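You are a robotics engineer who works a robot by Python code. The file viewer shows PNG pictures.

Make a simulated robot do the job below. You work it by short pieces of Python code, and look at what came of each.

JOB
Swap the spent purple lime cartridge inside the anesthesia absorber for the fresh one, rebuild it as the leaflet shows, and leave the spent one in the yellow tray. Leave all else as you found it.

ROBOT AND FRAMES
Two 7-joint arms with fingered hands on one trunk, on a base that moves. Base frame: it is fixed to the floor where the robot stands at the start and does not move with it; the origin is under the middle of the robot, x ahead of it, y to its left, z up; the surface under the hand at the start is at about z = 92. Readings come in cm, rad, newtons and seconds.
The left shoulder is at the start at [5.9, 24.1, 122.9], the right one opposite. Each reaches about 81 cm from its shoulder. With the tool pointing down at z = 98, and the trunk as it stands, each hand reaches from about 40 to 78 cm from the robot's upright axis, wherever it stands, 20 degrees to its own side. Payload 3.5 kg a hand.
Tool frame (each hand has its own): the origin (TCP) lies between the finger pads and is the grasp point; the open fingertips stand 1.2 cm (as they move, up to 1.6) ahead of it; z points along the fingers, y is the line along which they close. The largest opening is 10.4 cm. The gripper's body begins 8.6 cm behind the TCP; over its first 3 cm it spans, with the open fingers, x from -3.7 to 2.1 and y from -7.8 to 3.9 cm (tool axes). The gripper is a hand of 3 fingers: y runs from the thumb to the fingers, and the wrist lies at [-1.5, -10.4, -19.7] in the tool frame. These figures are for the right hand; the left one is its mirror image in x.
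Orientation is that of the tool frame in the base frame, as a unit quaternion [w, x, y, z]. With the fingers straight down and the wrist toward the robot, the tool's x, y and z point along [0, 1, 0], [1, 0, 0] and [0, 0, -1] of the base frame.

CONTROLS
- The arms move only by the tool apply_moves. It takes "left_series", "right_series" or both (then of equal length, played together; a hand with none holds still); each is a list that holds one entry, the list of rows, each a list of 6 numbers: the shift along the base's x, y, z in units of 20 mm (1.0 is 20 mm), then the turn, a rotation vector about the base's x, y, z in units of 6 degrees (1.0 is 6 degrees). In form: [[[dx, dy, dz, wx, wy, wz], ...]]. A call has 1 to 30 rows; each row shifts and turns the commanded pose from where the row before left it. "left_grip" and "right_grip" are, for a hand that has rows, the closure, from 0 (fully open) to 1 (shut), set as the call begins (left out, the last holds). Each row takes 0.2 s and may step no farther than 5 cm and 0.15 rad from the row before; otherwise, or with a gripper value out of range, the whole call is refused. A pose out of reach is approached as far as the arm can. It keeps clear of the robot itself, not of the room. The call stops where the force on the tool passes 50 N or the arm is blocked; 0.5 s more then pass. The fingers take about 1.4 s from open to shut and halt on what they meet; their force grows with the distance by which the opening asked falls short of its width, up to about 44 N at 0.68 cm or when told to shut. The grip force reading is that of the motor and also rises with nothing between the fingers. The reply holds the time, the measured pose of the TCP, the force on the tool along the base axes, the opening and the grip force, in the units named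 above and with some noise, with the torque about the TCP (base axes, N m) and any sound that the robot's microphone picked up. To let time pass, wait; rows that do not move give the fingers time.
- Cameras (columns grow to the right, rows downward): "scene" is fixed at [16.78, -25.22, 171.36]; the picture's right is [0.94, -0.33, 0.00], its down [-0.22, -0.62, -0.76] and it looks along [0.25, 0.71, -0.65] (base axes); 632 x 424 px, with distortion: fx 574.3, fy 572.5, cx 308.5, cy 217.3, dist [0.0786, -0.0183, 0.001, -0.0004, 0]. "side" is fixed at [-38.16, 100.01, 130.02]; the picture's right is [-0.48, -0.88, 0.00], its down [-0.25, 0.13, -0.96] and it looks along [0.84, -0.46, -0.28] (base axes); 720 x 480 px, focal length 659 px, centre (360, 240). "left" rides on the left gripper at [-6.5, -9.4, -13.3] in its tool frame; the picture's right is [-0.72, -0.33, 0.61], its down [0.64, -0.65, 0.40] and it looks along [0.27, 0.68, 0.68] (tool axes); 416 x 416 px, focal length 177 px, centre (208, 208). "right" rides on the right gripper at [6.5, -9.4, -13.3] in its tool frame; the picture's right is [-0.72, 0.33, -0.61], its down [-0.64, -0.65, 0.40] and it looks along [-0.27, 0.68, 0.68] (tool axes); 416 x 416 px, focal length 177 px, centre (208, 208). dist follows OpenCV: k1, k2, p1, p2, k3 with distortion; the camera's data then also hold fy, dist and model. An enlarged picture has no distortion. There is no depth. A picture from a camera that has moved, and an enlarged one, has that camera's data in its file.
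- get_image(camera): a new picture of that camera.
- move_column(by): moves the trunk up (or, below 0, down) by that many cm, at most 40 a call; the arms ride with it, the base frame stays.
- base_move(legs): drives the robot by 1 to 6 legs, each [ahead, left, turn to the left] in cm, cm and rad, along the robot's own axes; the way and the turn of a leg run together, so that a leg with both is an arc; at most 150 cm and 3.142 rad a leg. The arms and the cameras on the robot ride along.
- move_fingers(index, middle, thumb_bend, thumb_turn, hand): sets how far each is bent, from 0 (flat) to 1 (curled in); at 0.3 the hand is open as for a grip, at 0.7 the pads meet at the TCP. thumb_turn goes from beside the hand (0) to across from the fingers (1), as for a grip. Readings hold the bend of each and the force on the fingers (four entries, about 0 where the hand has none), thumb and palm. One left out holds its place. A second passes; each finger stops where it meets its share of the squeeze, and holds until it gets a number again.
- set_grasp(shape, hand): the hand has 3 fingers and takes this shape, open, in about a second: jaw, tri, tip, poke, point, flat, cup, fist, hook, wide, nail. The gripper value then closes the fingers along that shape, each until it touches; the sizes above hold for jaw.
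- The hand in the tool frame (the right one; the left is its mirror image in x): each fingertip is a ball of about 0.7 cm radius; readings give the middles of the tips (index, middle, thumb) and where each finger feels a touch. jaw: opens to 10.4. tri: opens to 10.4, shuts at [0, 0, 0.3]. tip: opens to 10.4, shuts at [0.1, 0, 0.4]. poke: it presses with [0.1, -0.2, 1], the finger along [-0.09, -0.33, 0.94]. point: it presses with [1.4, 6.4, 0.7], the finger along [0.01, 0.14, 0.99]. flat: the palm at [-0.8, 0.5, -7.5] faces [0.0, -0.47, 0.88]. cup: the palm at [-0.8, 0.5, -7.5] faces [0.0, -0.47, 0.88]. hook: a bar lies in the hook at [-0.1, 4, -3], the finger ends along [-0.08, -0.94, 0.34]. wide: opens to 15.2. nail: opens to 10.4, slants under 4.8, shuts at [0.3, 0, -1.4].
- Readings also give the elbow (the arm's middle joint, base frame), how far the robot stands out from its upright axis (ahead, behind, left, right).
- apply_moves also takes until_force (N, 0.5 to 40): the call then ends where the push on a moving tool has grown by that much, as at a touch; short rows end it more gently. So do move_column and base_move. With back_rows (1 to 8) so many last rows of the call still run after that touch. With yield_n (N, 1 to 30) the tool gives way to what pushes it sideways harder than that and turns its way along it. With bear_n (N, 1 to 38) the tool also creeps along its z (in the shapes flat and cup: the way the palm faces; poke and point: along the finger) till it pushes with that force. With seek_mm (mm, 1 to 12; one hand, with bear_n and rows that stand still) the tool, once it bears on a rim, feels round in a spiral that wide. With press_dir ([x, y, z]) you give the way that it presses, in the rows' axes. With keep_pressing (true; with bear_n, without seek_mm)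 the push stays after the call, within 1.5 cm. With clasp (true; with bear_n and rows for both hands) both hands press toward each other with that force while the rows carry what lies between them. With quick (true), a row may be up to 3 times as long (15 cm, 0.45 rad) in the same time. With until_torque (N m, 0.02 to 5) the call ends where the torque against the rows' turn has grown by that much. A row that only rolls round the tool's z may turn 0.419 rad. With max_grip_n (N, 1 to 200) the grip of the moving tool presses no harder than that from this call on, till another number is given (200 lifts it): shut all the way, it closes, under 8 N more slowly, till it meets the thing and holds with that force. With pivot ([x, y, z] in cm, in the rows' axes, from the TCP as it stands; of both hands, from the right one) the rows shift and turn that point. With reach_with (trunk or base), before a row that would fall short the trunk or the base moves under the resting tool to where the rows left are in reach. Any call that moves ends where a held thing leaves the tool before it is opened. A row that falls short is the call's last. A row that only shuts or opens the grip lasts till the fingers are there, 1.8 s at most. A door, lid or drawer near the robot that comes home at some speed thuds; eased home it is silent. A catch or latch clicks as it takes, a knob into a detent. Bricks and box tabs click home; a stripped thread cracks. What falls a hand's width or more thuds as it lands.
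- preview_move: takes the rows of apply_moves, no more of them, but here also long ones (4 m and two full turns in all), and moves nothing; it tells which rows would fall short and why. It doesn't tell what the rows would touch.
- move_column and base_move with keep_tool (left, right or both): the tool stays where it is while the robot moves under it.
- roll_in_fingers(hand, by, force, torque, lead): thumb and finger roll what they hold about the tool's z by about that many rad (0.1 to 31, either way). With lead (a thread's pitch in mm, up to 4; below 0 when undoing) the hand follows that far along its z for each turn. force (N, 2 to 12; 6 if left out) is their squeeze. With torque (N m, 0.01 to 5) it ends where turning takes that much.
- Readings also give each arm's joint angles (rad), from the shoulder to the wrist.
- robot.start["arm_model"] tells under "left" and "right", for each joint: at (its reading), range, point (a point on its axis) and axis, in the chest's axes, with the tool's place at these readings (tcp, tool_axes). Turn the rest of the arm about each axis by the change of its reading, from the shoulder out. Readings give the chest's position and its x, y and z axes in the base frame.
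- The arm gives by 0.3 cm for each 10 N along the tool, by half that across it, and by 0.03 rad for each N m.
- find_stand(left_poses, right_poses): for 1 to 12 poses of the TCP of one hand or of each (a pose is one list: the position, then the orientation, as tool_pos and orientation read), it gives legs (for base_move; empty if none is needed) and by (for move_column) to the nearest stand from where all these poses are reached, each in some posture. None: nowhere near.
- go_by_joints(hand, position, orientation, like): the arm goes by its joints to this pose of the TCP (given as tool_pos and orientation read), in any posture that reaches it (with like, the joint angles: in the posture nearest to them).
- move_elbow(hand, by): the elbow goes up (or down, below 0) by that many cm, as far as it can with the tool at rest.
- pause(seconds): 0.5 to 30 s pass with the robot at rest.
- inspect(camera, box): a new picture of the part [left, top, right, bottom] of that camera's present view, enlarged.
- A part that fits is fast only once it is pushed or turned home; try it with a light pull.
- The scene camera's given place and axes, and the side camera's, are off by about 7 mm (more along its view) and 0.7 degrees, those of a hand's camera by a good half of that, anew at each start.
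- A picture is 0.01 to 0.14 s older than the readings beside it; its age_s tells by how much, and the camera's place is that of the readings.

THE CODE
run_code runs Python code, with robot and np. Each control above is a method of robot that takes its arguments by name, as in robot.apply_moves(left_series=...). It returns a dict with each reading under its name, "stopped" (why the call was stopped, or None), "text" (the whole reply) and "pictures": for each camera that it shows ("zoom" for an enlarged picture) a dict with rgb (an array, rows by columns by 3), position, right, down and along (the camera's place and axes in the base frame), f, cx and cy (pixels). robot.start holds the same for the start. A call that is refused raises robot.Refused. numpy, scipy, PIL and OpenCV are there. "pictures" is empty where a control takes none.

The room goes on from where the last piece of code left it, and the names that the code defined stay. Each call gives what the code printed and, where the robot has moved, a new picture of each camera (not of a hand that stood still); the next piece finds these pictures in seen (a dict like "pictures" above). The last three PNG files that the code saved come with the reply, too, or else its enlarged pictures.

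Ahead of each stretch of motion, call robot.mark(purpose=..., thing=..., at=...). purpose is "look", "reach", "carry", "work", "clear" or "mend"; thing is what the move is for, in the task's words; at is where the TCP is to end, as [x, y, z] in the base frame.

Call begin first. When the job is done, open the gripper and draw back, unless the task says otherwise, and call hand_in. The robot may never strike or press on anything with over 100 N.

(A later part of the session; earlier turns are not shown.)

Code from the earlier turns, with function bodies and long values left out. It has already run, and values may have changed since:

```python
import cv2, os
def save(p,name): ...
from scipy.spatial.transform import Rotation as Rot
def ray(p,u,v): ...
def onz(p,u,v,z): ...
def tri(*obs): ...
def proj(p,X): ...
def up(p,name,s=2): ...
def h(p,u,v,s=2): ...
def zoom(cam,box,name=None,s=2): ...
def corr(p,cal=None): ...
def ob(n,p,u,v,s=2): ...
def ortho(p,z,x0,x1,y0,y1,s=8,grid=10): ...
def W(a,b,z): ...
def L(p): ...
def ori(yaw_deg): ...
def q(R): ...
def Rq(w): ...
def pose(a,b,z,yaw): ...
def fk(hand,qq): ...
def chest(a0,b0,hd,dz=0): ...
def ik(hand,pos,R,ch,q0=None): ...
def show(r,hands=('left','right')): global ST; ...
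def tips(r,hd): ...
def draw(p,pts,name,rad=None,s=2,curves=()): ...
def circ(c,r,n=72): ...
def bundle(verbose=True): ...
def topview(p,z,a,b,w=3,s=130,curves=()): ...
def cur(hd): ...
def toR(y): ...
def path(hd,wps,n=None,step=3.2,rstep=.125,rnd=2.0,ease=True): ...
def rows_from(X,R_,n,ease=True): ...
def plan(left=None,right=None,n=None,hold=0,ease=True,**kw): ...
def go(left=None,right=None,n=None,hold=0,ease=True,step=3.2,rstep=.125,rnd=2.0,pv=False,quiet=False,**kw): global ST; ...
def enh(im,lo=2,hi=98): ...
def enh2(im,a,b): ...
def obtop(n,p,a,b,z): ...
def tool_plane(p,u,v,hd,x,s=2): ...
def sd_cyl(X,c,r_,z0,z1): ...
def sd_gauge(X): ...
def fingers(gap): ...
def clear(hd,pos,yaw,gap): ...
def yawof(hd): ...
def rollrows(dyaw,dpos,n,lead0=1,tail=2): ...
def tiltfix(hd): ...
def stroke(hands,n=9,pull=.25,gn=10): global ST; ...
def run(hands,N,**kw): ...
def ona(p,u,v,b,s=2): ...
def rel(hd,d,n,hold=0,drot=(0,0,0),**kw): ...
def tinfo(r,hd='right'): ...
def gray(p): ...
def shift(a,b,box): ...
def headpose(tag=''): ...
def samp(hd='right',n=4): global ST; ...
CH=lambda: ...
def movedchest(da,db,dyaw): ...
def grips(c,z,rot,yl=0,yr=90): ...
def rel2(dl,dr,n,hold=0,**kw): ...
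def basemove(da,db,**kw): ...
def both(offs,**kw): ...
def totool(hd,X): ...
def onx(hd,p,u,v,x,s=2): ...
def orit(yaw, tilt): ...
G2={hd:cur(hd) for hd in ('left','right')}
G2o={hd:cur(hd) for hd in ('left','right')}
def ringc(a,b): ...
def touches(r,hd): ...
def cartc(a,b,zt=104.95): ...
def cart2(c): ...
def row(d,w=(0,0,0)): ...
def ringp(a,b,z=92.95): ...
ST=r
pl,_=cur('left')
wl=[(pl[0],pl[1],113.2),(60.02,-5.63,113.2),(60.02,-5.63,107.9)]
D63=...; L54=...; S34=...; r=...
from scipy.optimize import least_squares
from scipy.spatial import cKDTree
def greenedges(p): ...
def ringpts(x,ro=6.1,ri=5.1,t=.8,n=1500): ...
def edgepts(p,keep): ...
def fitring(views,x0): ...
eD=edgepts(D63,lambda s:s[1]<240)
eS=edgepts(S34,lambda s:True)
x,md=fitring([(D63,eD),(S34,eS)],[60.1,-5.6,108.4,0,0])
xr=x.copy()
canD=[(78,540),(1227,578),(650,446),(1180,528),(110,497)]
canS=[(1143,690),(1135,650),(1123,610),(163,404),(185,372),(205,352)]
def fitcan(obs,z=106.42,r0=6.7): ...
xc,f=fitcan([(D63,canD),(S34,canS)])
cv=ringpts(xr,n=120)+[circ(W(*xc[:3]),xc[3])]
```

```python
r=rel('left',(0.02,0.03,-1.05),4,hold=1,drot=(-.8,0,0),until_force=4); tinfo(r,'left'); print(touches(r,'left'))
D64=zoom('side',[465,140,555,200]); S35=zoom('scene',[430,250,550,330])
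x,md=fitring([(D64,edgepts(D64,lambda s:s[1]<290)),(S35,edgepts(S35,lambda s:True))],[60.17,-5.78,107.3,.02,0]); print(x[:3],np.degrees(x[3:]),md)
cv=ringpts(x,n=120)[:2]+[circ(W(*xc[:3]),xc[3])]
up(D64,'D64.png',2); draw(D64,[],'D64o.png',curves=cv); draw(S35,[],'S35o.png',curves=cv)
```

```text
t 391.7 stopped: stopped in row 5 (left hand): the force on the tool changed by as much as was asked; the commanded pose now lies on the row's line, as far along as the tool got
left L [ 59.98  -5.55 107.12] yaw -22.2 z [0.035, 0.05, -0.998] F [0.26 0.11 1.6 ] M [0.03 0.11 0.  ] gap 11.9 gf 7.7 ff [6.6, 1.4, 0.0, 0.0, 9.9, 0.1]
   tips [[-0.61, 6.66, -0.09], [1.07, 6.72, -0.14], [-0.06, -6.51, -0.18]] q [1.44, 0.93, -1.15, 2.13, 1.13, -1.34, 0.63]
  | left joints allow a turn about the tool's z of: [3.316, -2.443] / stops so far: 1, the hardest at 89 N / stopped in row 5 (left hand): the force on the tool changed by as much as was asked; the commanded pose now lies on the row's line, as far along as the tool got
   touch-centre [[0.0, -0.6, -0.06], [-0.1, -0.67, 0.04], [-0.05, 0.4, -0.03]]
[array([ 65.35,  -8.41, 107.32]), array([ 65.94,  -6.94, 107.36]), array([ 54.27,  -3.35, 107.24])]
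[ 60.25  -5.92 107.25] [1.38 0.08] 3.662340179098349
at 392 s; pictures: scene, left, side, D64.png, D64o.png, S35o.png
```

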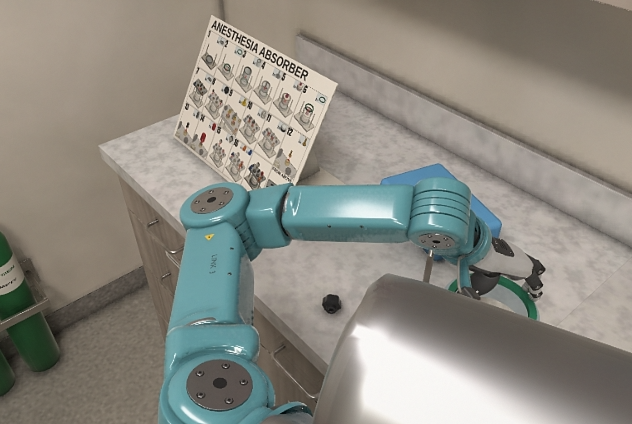

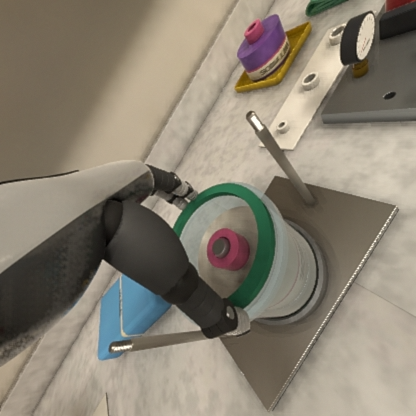

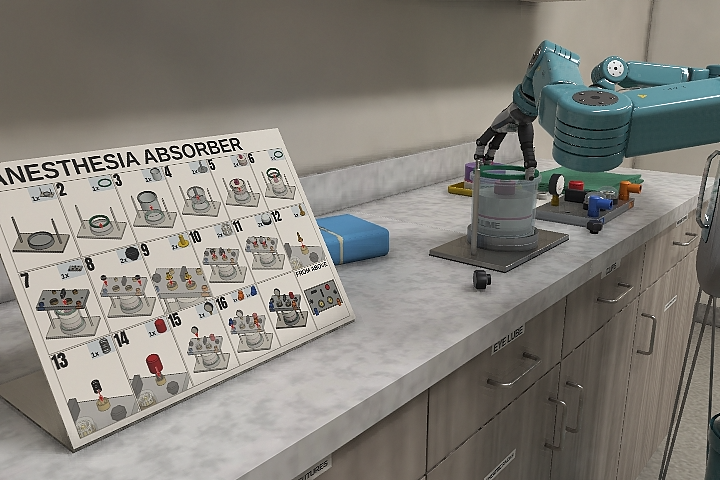

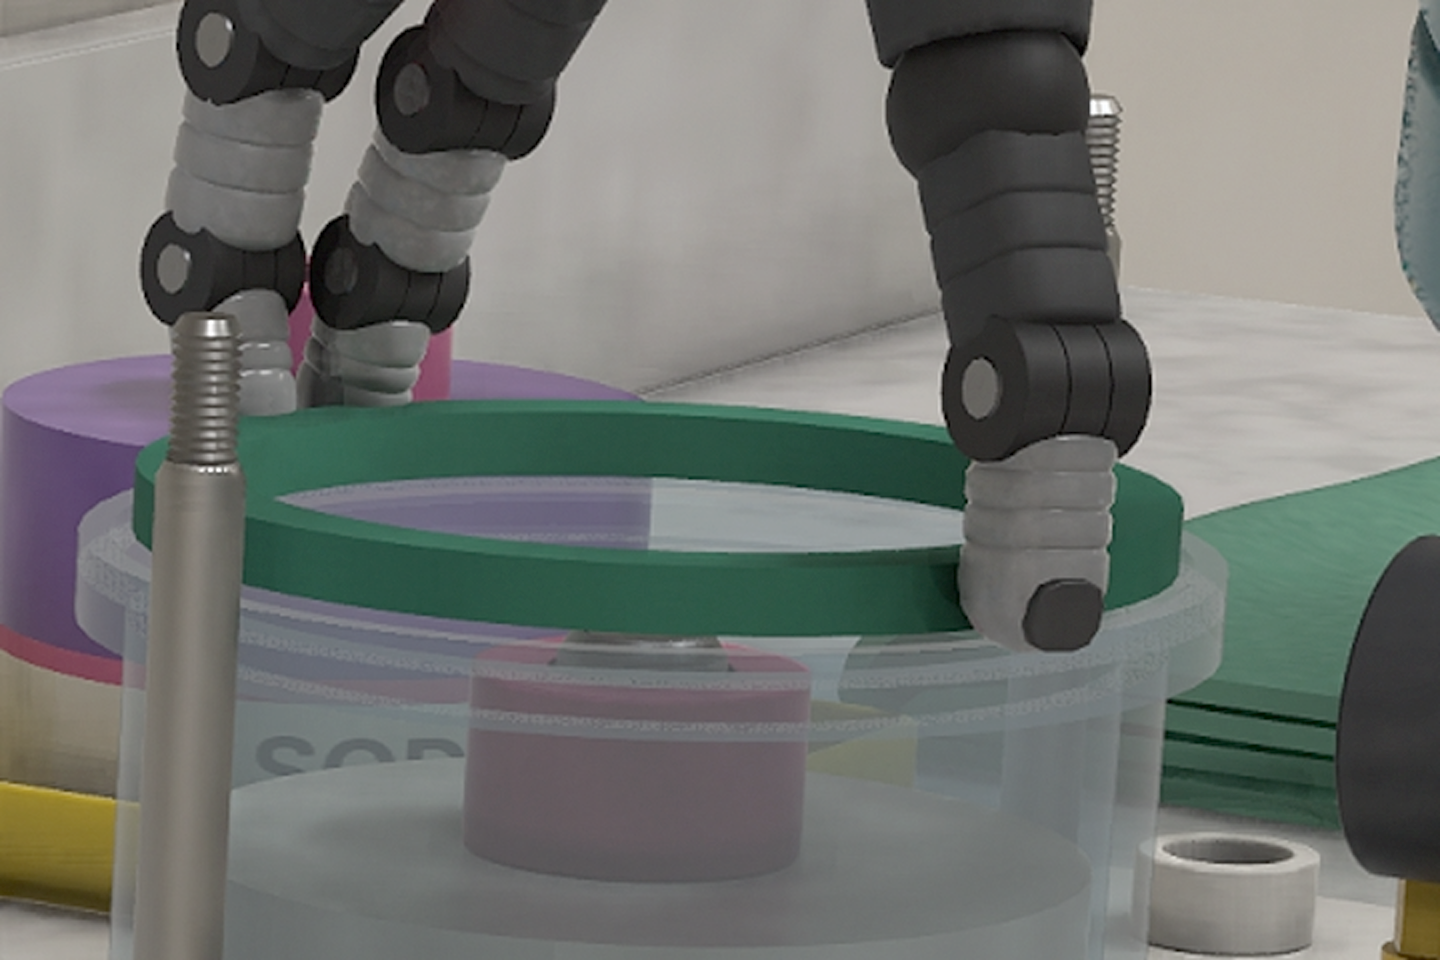

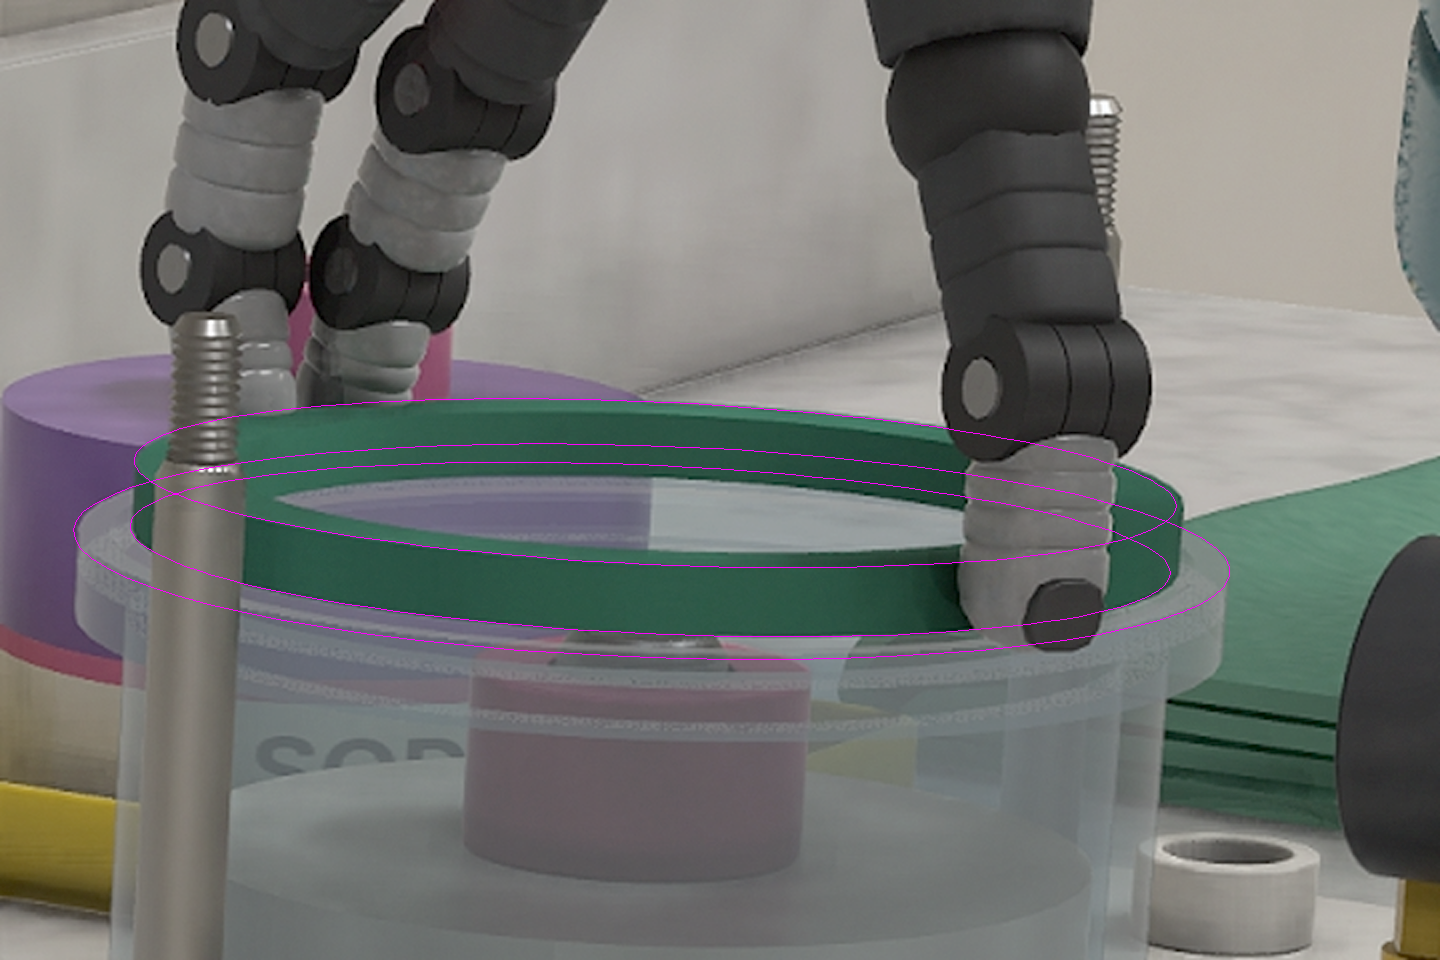

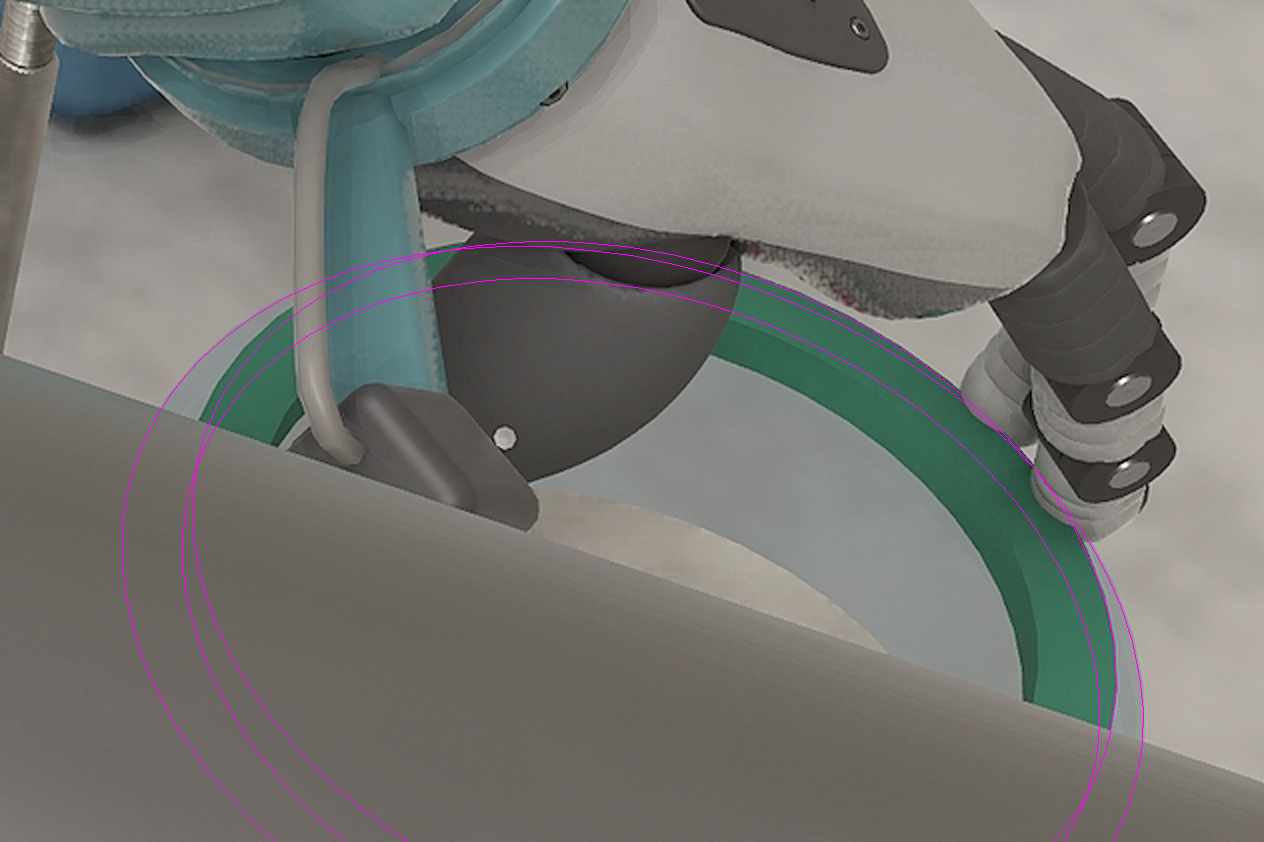

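```python
r=rel('left',(-.07,0.11,0.0),1,hold=1); tinfo(r,'left')
D65=zoom('side',[465,140,555,200]); S36=zoom('scene',[430,250,550,330])
x2,md=fitring([(D65,edgepts(D65,lambda s:s[1]<290)),(S36,edgepts(S36,lambda s:True))],[60.17,-5.78,107.3,.02,0]); print(x2[:3],np.degrees(x2[3:]),md)
cv=ringpts(x,n=120)[:2]+[circ(W(*xc[:3]),xc[3])]
draw(D65,[],'D65o.png',curves=cv); draw(S36,[],'S36o.png',curves=cv)
```

```text
t 392.1 stopped: None
left L [ 59.92  -5.6  107.19] yaw -22.2 z [0.037, 0.051, -0.998] F [-0.48 -0.13  1.2 ] M [0.03 0.07 0.04] gap 11.91 gf 7.6 ff [6.8, 1.4, 0.0, 0.0, 9.4, 0.1]
   tips [[-0.61, 6.66, -0.09], [1.07, 6.72, -0.14], [-0.06, -6.51, -0.18]] q [1.43, 0.93, -1.14, 2.13, 1.13, -1.34, 0.63]
  | left joints allow a turn about the tool's z of: [3.316, -2.443] / stops so far: 1, the hardest at 89 N
   touch-centre [[0.06, -0.55, -0.08], [-0.07, -0.61, 0.02], [-0.05, 0.47, -0.05]]
[ 60.23  -5.82 107.29] [1.3  0.04] 3.7894649534560463
at 392 s; pictures: scene, side, D65o.png, S36o.png
```

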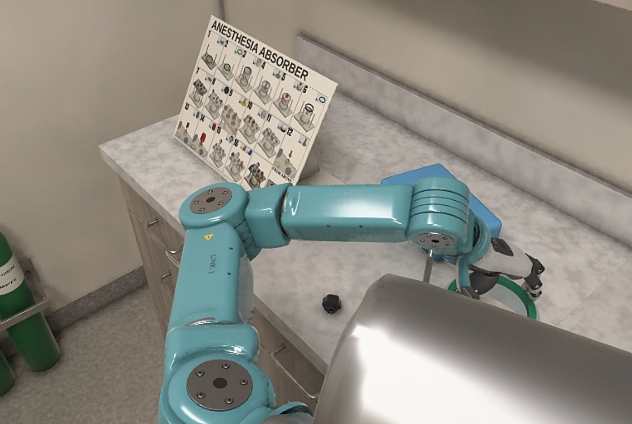

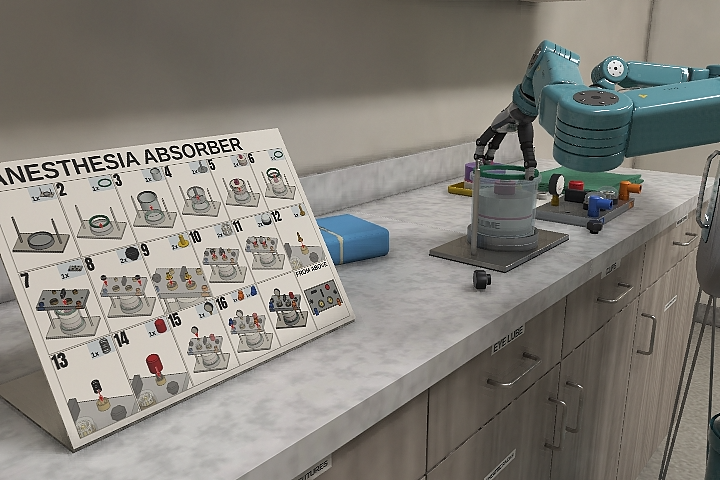

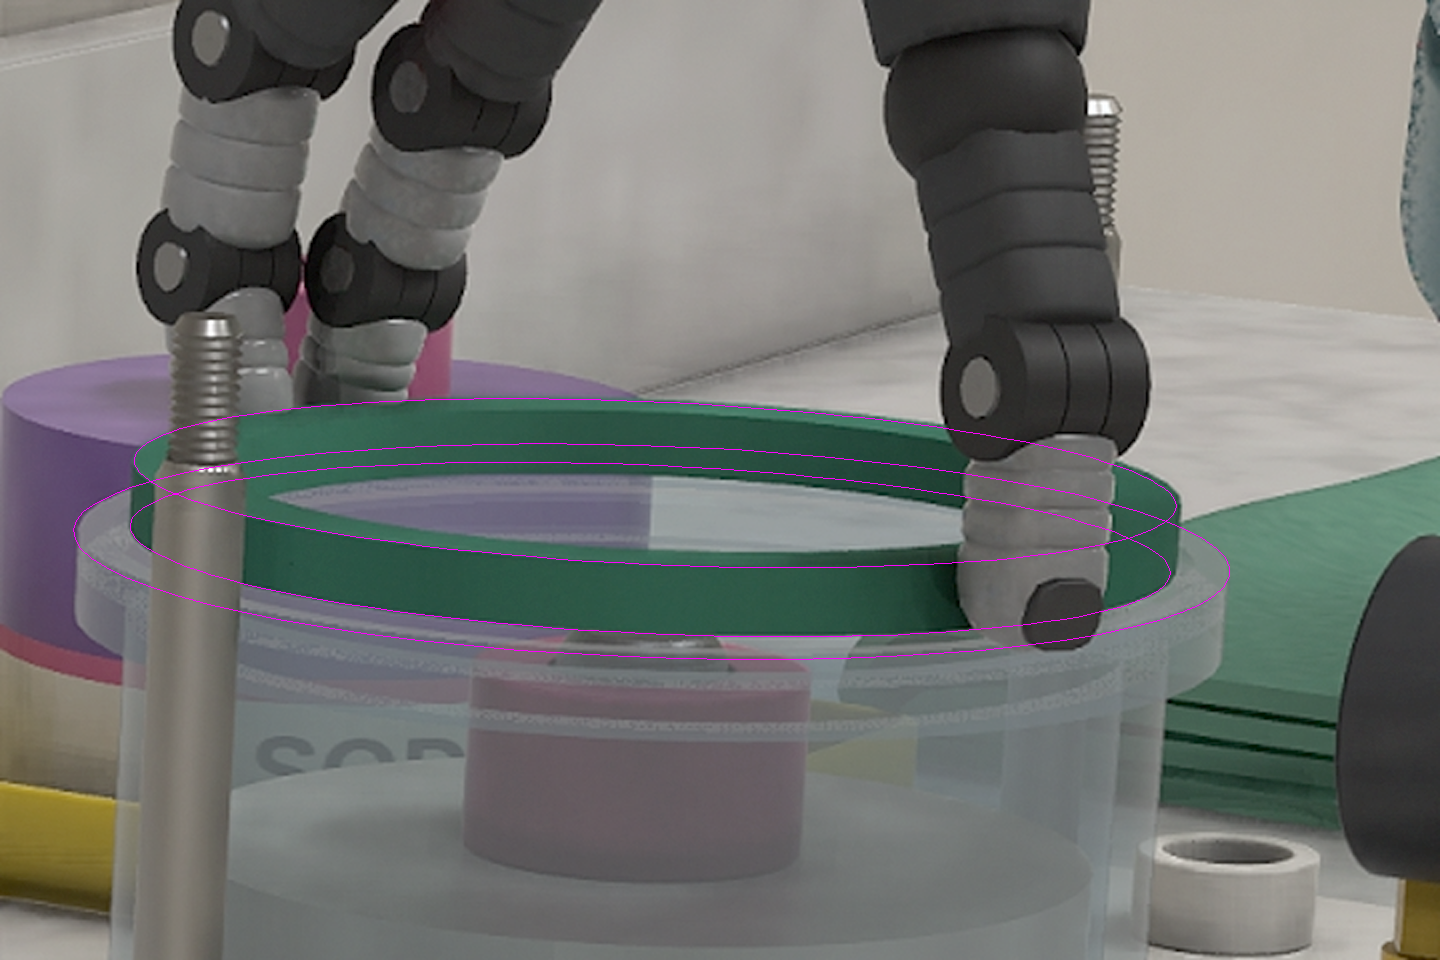

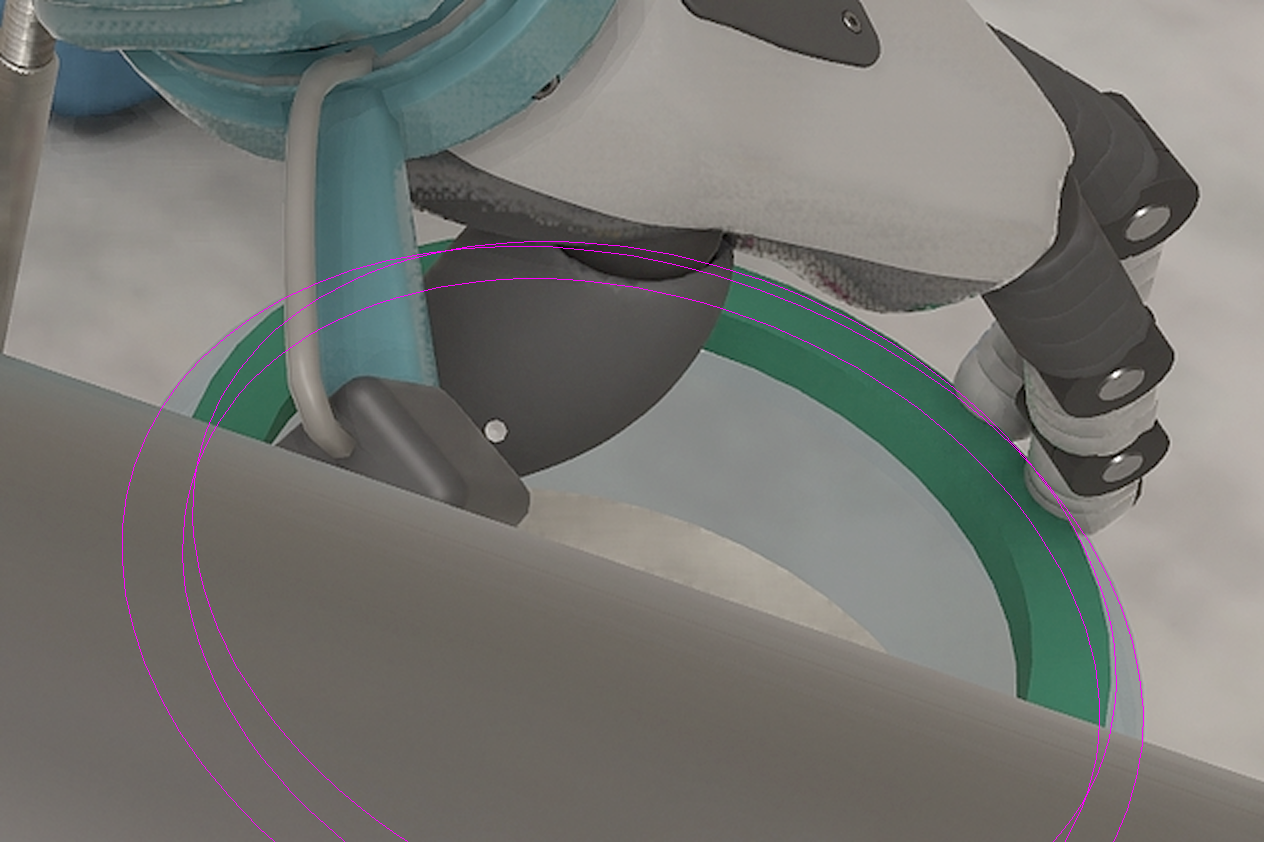

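```python
robot.mark(purpose='clear',thing='top gasket',at=list(map(float,W(60,-5.6,110))))
r=robot.apply_moves(left_series=[[row((0,0,-.05)),row((0,0,0)),row((0,0,0)),row((0,0,.8)),row((0,0,1.6))]],left_grip=.14); show(r,['left'])
D66=zoom('side',[465,140,555,200]); S37=zoom('scene',[430,250,550,330])
x3,md=fitring([(D66,edgepts(D66,lambda s:s[1]<290)),(S37,edgepts(S37,lambda s:True))],[60.17,-5.78,107.,0,0]); print(x3[:3],np.degrees(x3[3:]),md)
up(D66,'D66.png',2); up(S37,'S37.png',2); L55=zoom('left',[140,150,320,380],'L55.png')
```

```text
t 394.4 stopped: None
left L [ 59.86  -5.53 109.42] yaw -22.2 z [0.038, 0.049, -0.998] F [-0.48 -0.13  0.  ] M [ 0.   -0.02 -0.01] gap 13.02 gf 0.0 ff [0.0, 0.0, 0.1, 0.0, 0.0, 0.0]
   tips [[-0.57, 7.12, -0.59], [1.14, 7.18, -0.45], [-0.03, -7.27, -0.69]] q [1.48, 0.92, -1.12, 2.12, 1.18, -1.38, 0.62]
  | left joints allow a turn about the tool's z of: [3.316, -2.793] / stops so far: 1, the hardest at 89 N
[ 60.18  -5.87 106.95] [1.1  0.47] 1.5632023242981425
at 394 s; pictures: scene, left, side, D66.png, S37.png, L55.png
```

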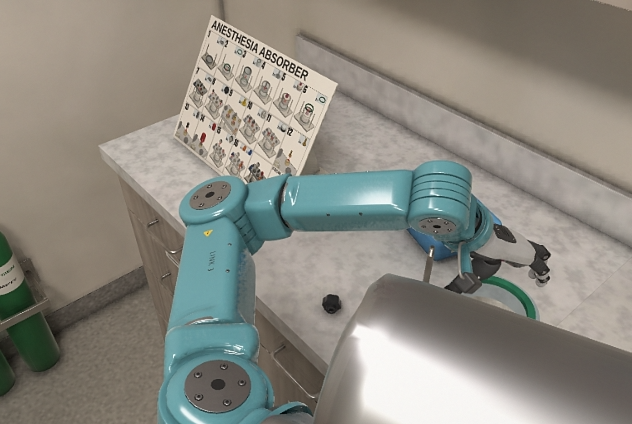

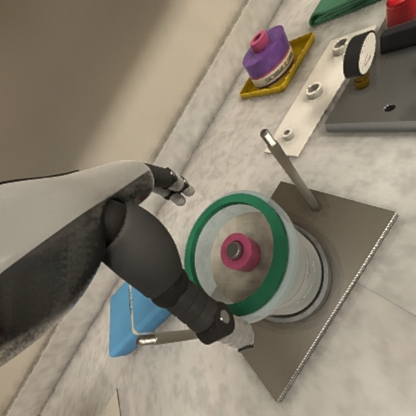

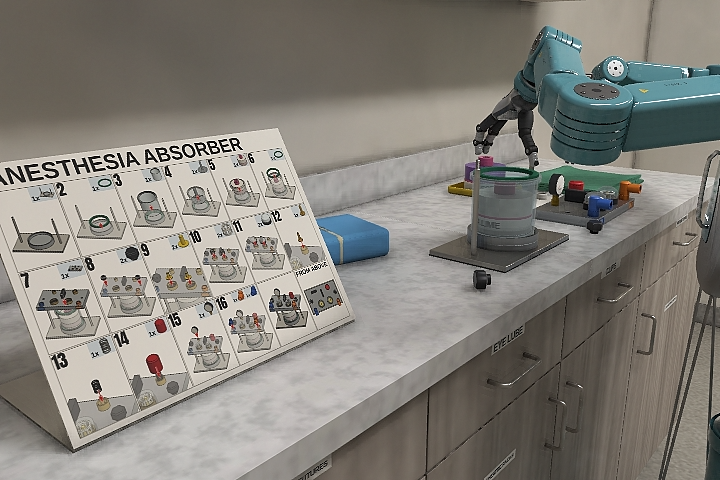

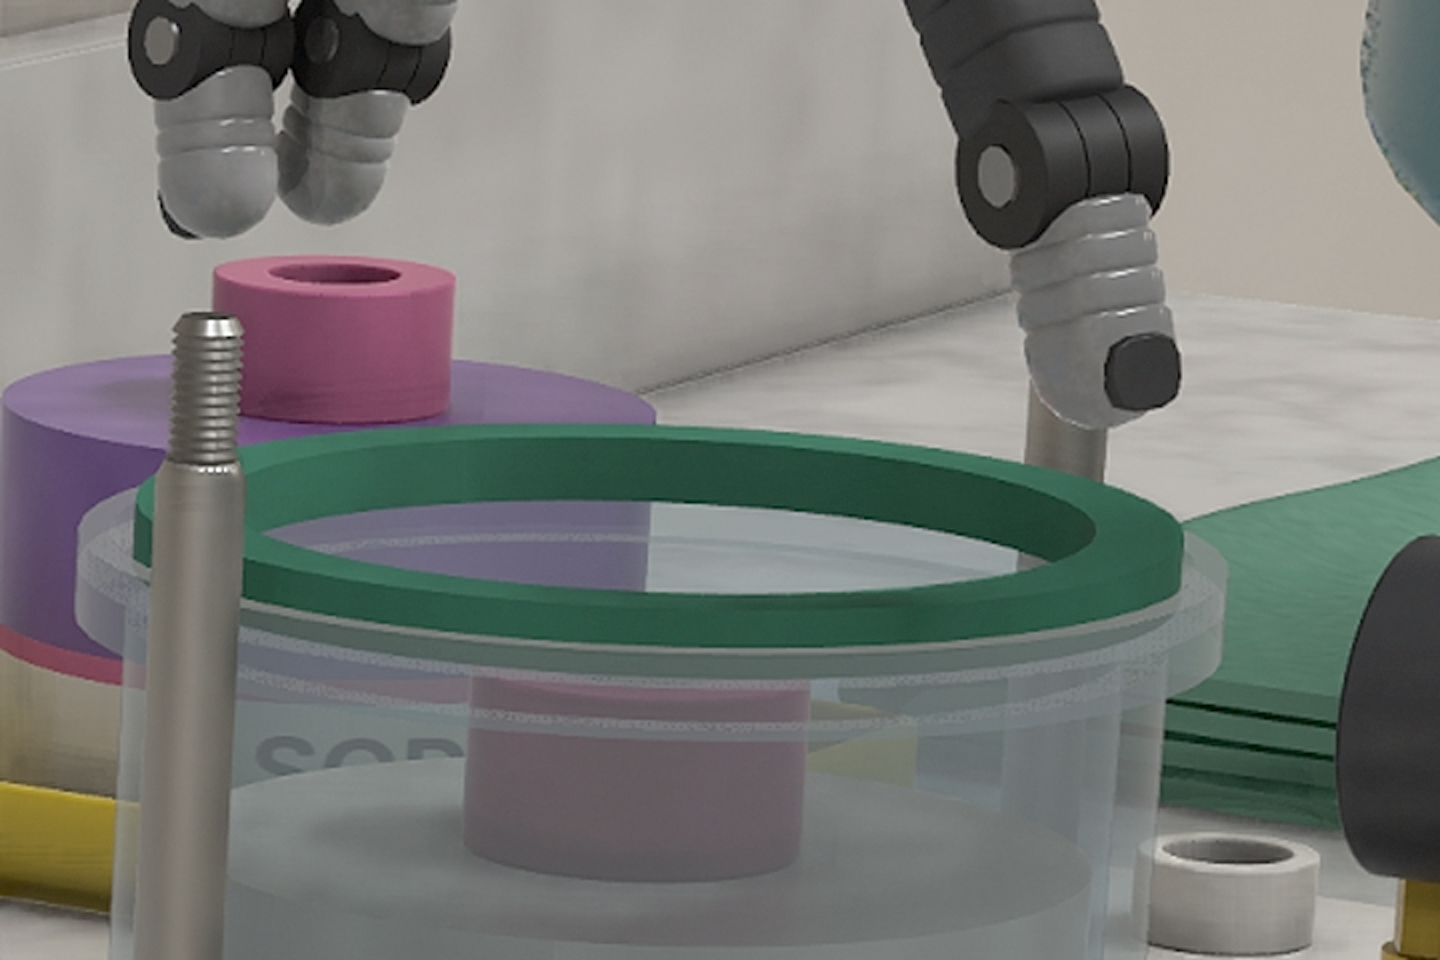

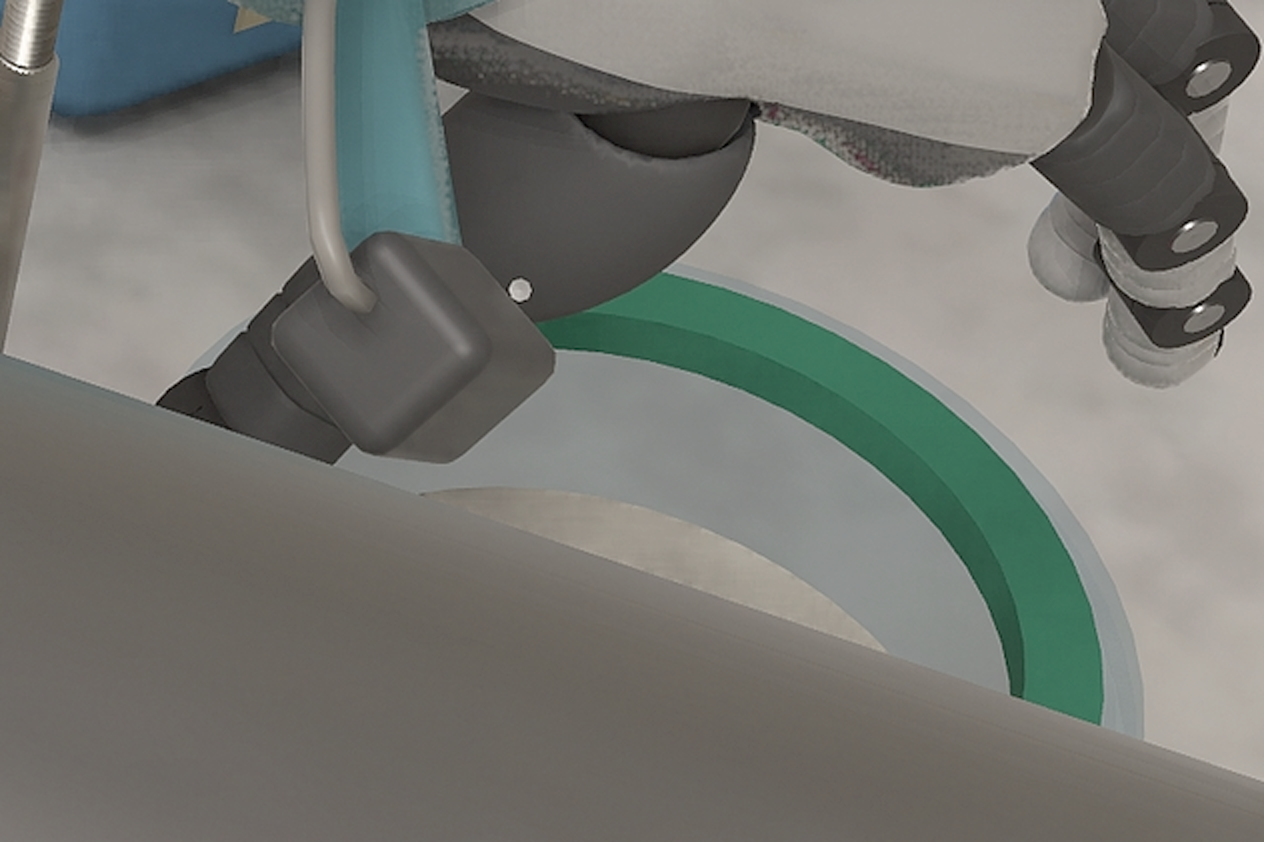

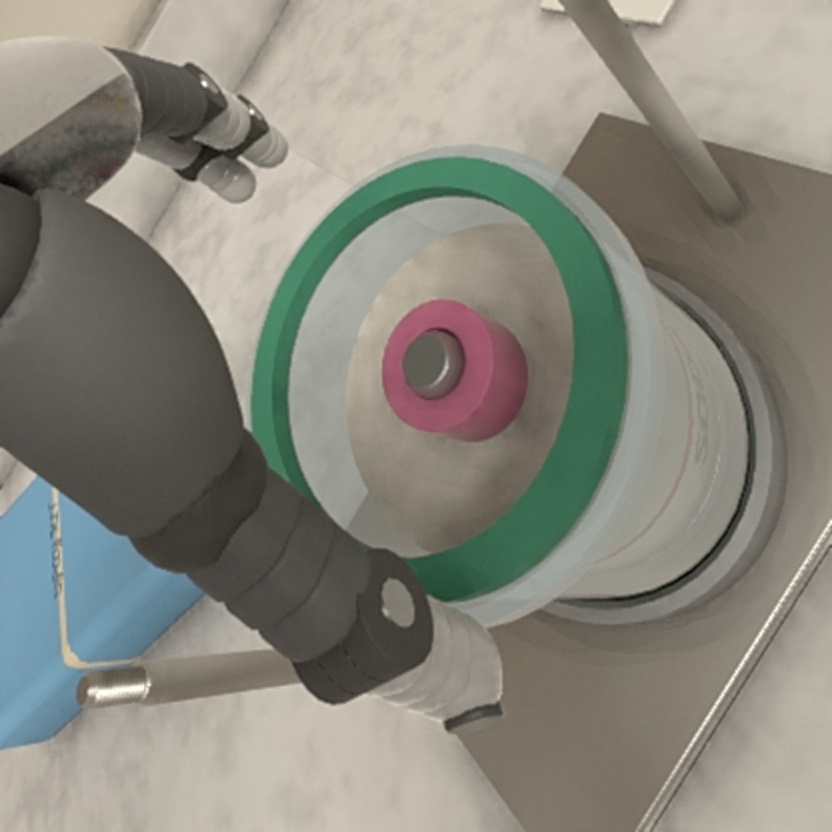

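```python
draw(D66,[],'D66o.png',curves=ringpts([60.16,-5.8,106.93,0,0],ro=6.13,n=120)[::2])
robot.mark(purpose='reach',thing='absorber head',at=list(map(float,W(54.92,-39.19,95.8))))
r=robot.set_grasp(shape='tri',hand='left'); ST=r
pl,_=cur('left'); pr_,_=cur('right')
wl=[(59,-7,113.5),(55.5,-24,113.5,ori(-17)),(54.92,-39.19,106,ori(-15)),(54.92,-39.19,99.5)]
wr=[(63.45,-49.33,100.2,ori(75))]
r=go(left=wl,right=wr,pv=True,rnd=2.5)
if 'every row is in reach' in r['text']:
    r=go(left=wl,right=wr,rnd=2.5,left_grip=.38,hold=1)
    print(G2,G2o)
```

```text
16 rows; every row is in reach
left fingertips at the last pose, as now bent (base frame): [[71.4, -16.6, 99.2], [71.4, -14.8, 99.1], [59.6, -17.0, 99.4]]
right fingertips at the last pose, as now bent (base frame): [[75.8, -19.7, 99.9], [77.6, -19.5, 99.9], [77.5, -25.9, 100.0]]
t 399.5 stopped: None
left L [ 55.16 -39.13  99.48] yaw -15.1 z [-0.0, 0.004, -1.0] F [-0.11 -0.82  0.4 ] M [-0.03  0.01  0.01] gap 6.36 gf 0.2 ff [0.1, 0.0, 0.1, 0.0, 0.1, 0.0]
   tips [[-0.83, 3.88, 0.38], [0.87, 3.85, 0.39], [0.05, -4.01, 0.31]] q [1.53, -0.12, -1.58, 1.74, 0.78, -1.54, 1.46]
right L [ 63.42 -49.23 100.2 ] yaw 74.9 z [0.005, 0.003, -1.0] F [-0.    0.54  0.1 ] M [0.   0.03 0.02] gap 4.6 gf 0.0 ff [0.0, 0.0, 0.0, 0.0, 0.1, 0.0]
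   tips [[0.92, 3.09, 0.46], [-0.96, 3.18, 0.39], [-0.16, -3.21, 0.27]] q [1.38, 1.17, -1.31, 1.82, 1.83, -1.04, -0.65]
  | left joints allow a turn about the tool's z of: [2.269, -0.698] / right joints allow a turn about the tool's z of: [3.142, -2.618] / stops so far: 1, the hardest at 89 N
{'left': (array([ 54.87, -39.21,  95.81]), Rotation.from_matrix(array([[-0.11,  0.99, -0.  ],
                            [ 0.99,  0.11,  0.  ],
                            [ 0.  , -0.  , -1.  ]]))), 'right': (array([ 63.5 , -49.34,  96.6 ]), Rotation.from_matrix(array([[-0.99, -0.11,  0.  ],
                            [-0.11,  0.99, -0.01],
                            [ 0.  , -0.01, -1.  ]])))} {'left': (array([ 54.95, -39.17,  95.8 ]), Rotation.from_matrix(array([[-0.11,  0.99, -0.  ],
                            [ 0.99,  0.11,  0.  ],
                            [ 0.  , -0.  , -1.  ]]))), 'right': (array([ 63.42, -49.33,  96.51]), Rotation.from_matrix(array([[-0.99, -0.11,  0.  ],
                            [-0.11,  0.99, -0.  ],
                            [-0.  , -0.  , -1.  ]])))}
at 400 s; pictures: scene, right, left, side, D66o.png
```

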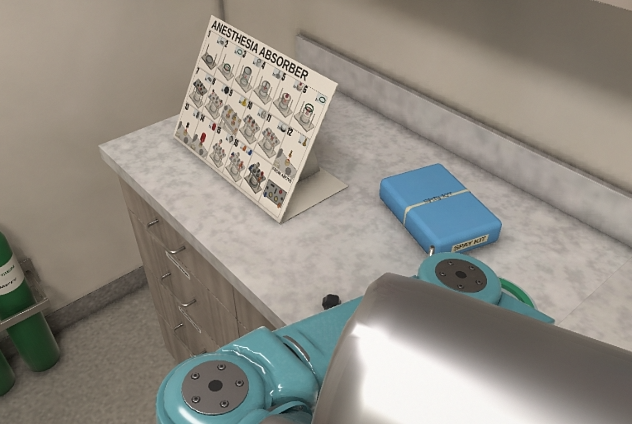

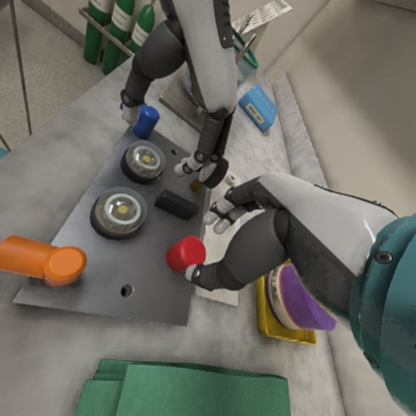

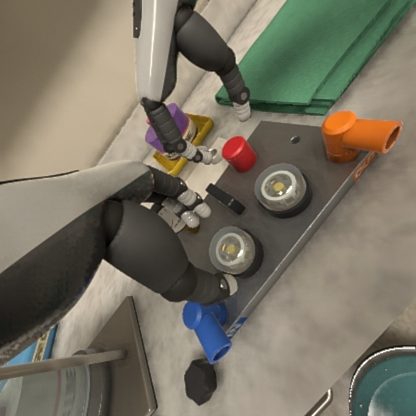

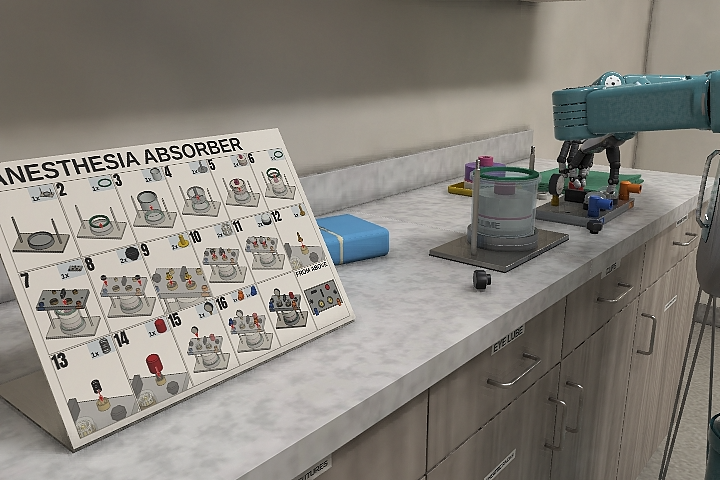

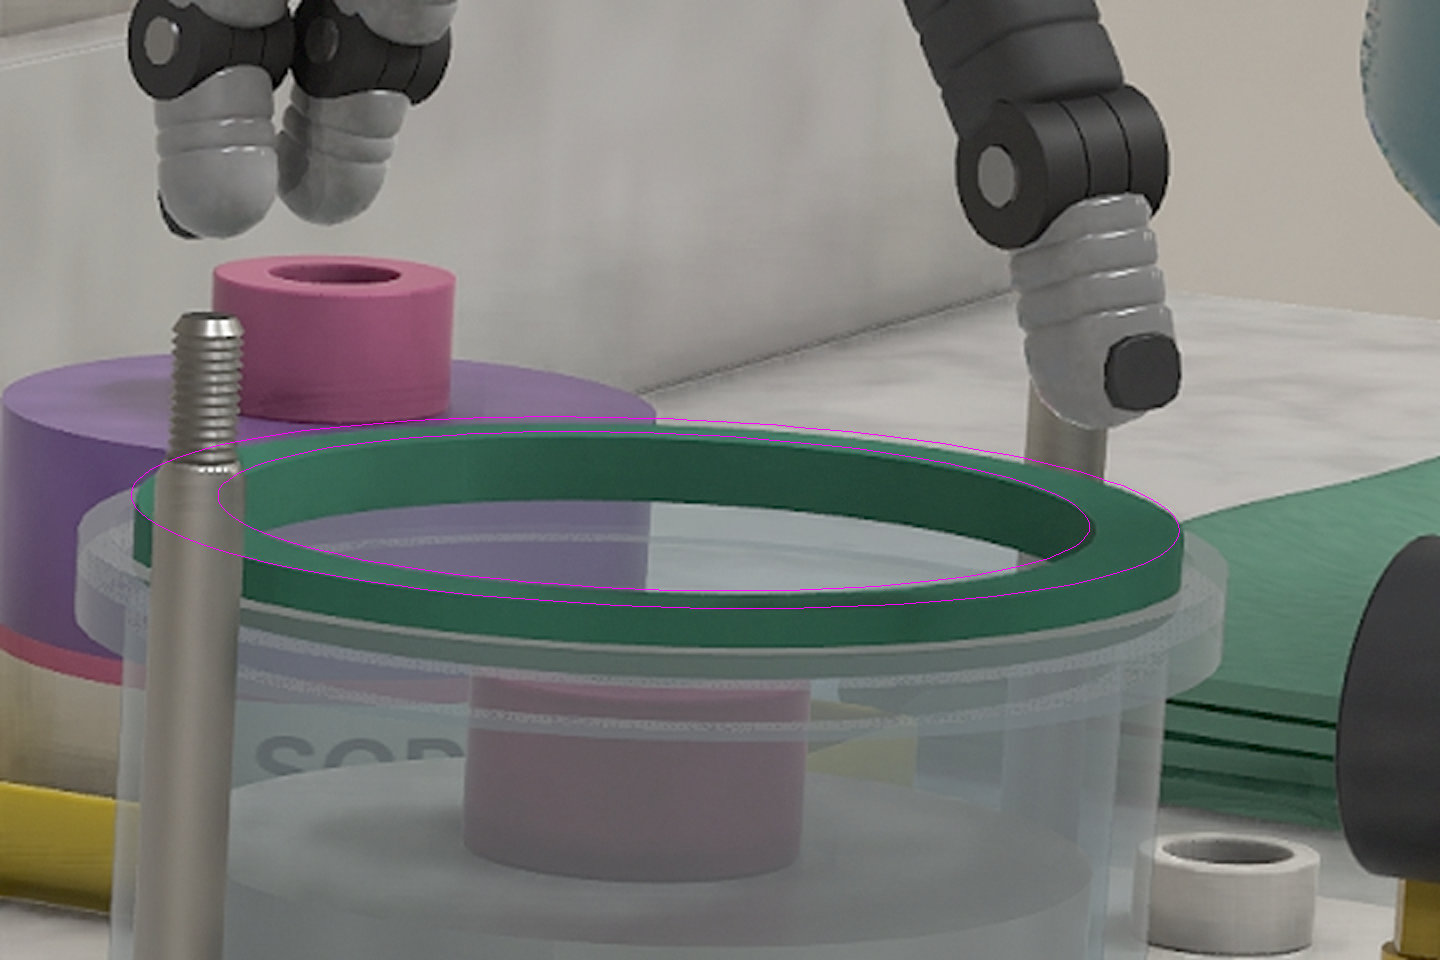

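```python
pl,_=cur('left'); pr_,_=cur('right')
r=rel2(np.array([54.9,-39.19,95.75])-pl,np.array([63.45,-49.33,96.48])-pr_,5,hold=1,until_force=6)
print(touches(r,'left'),touches(r,'right'))
La=zoom('left',[130,70,330,330],'La.png'); Ra=zoom('right',[100,90,260,290],'Ra.png')
```

```text
t 401.7 stopped: None
left L [ 54.83 -39.24  95.79] yaw -15.1 z [-0.0, 0.004, -1.0] F [-0.91 -0.4  -0.2 ] M [ 0.02 -0.03 -0.07] gap 6.36 gf 0.0 ff [0.1, 0.0, 0.0, 0.0, 0.0, 0.1]
   tips [[-0.83, 3.88, 0.38], [0.87, 3.85, 0.39], [0.05, -4.01, 0.31]] q [1.41, -0.12, -1.61, 1.72, 0.67, -1.52, 1.45]
right L [ 63.57 -49.46  96.4 ] yaw 74.9 z [-0.003, -0.003, -1.0] F [-0.02 -0.32  0.2 ] M [-0.03  0.04  0.02] gap 4.6 gf 0.0 ff [0.1, 0.0, 0.0, 0.1, 0.1, 0.0]
   tips [[0.92, 3.09, 0.46], [-0.96, 3.18, 0.39], [-0.16, -3.21, 0.27]] q [1.31, 1.15, -1.33, 1.8, 1.8, -0.98, -0.69]
  | left joints allow a turn about the tool's z of: [2.269, -0.698] / right joints allow a turn about the tool's z of: [3.142, -2.618] / stops so far: 1, the hardest at 89 N
[None, None, None] [None, None, None]
at 402 s; pictures: scene, right, left, side, La.png, Ra.png
```

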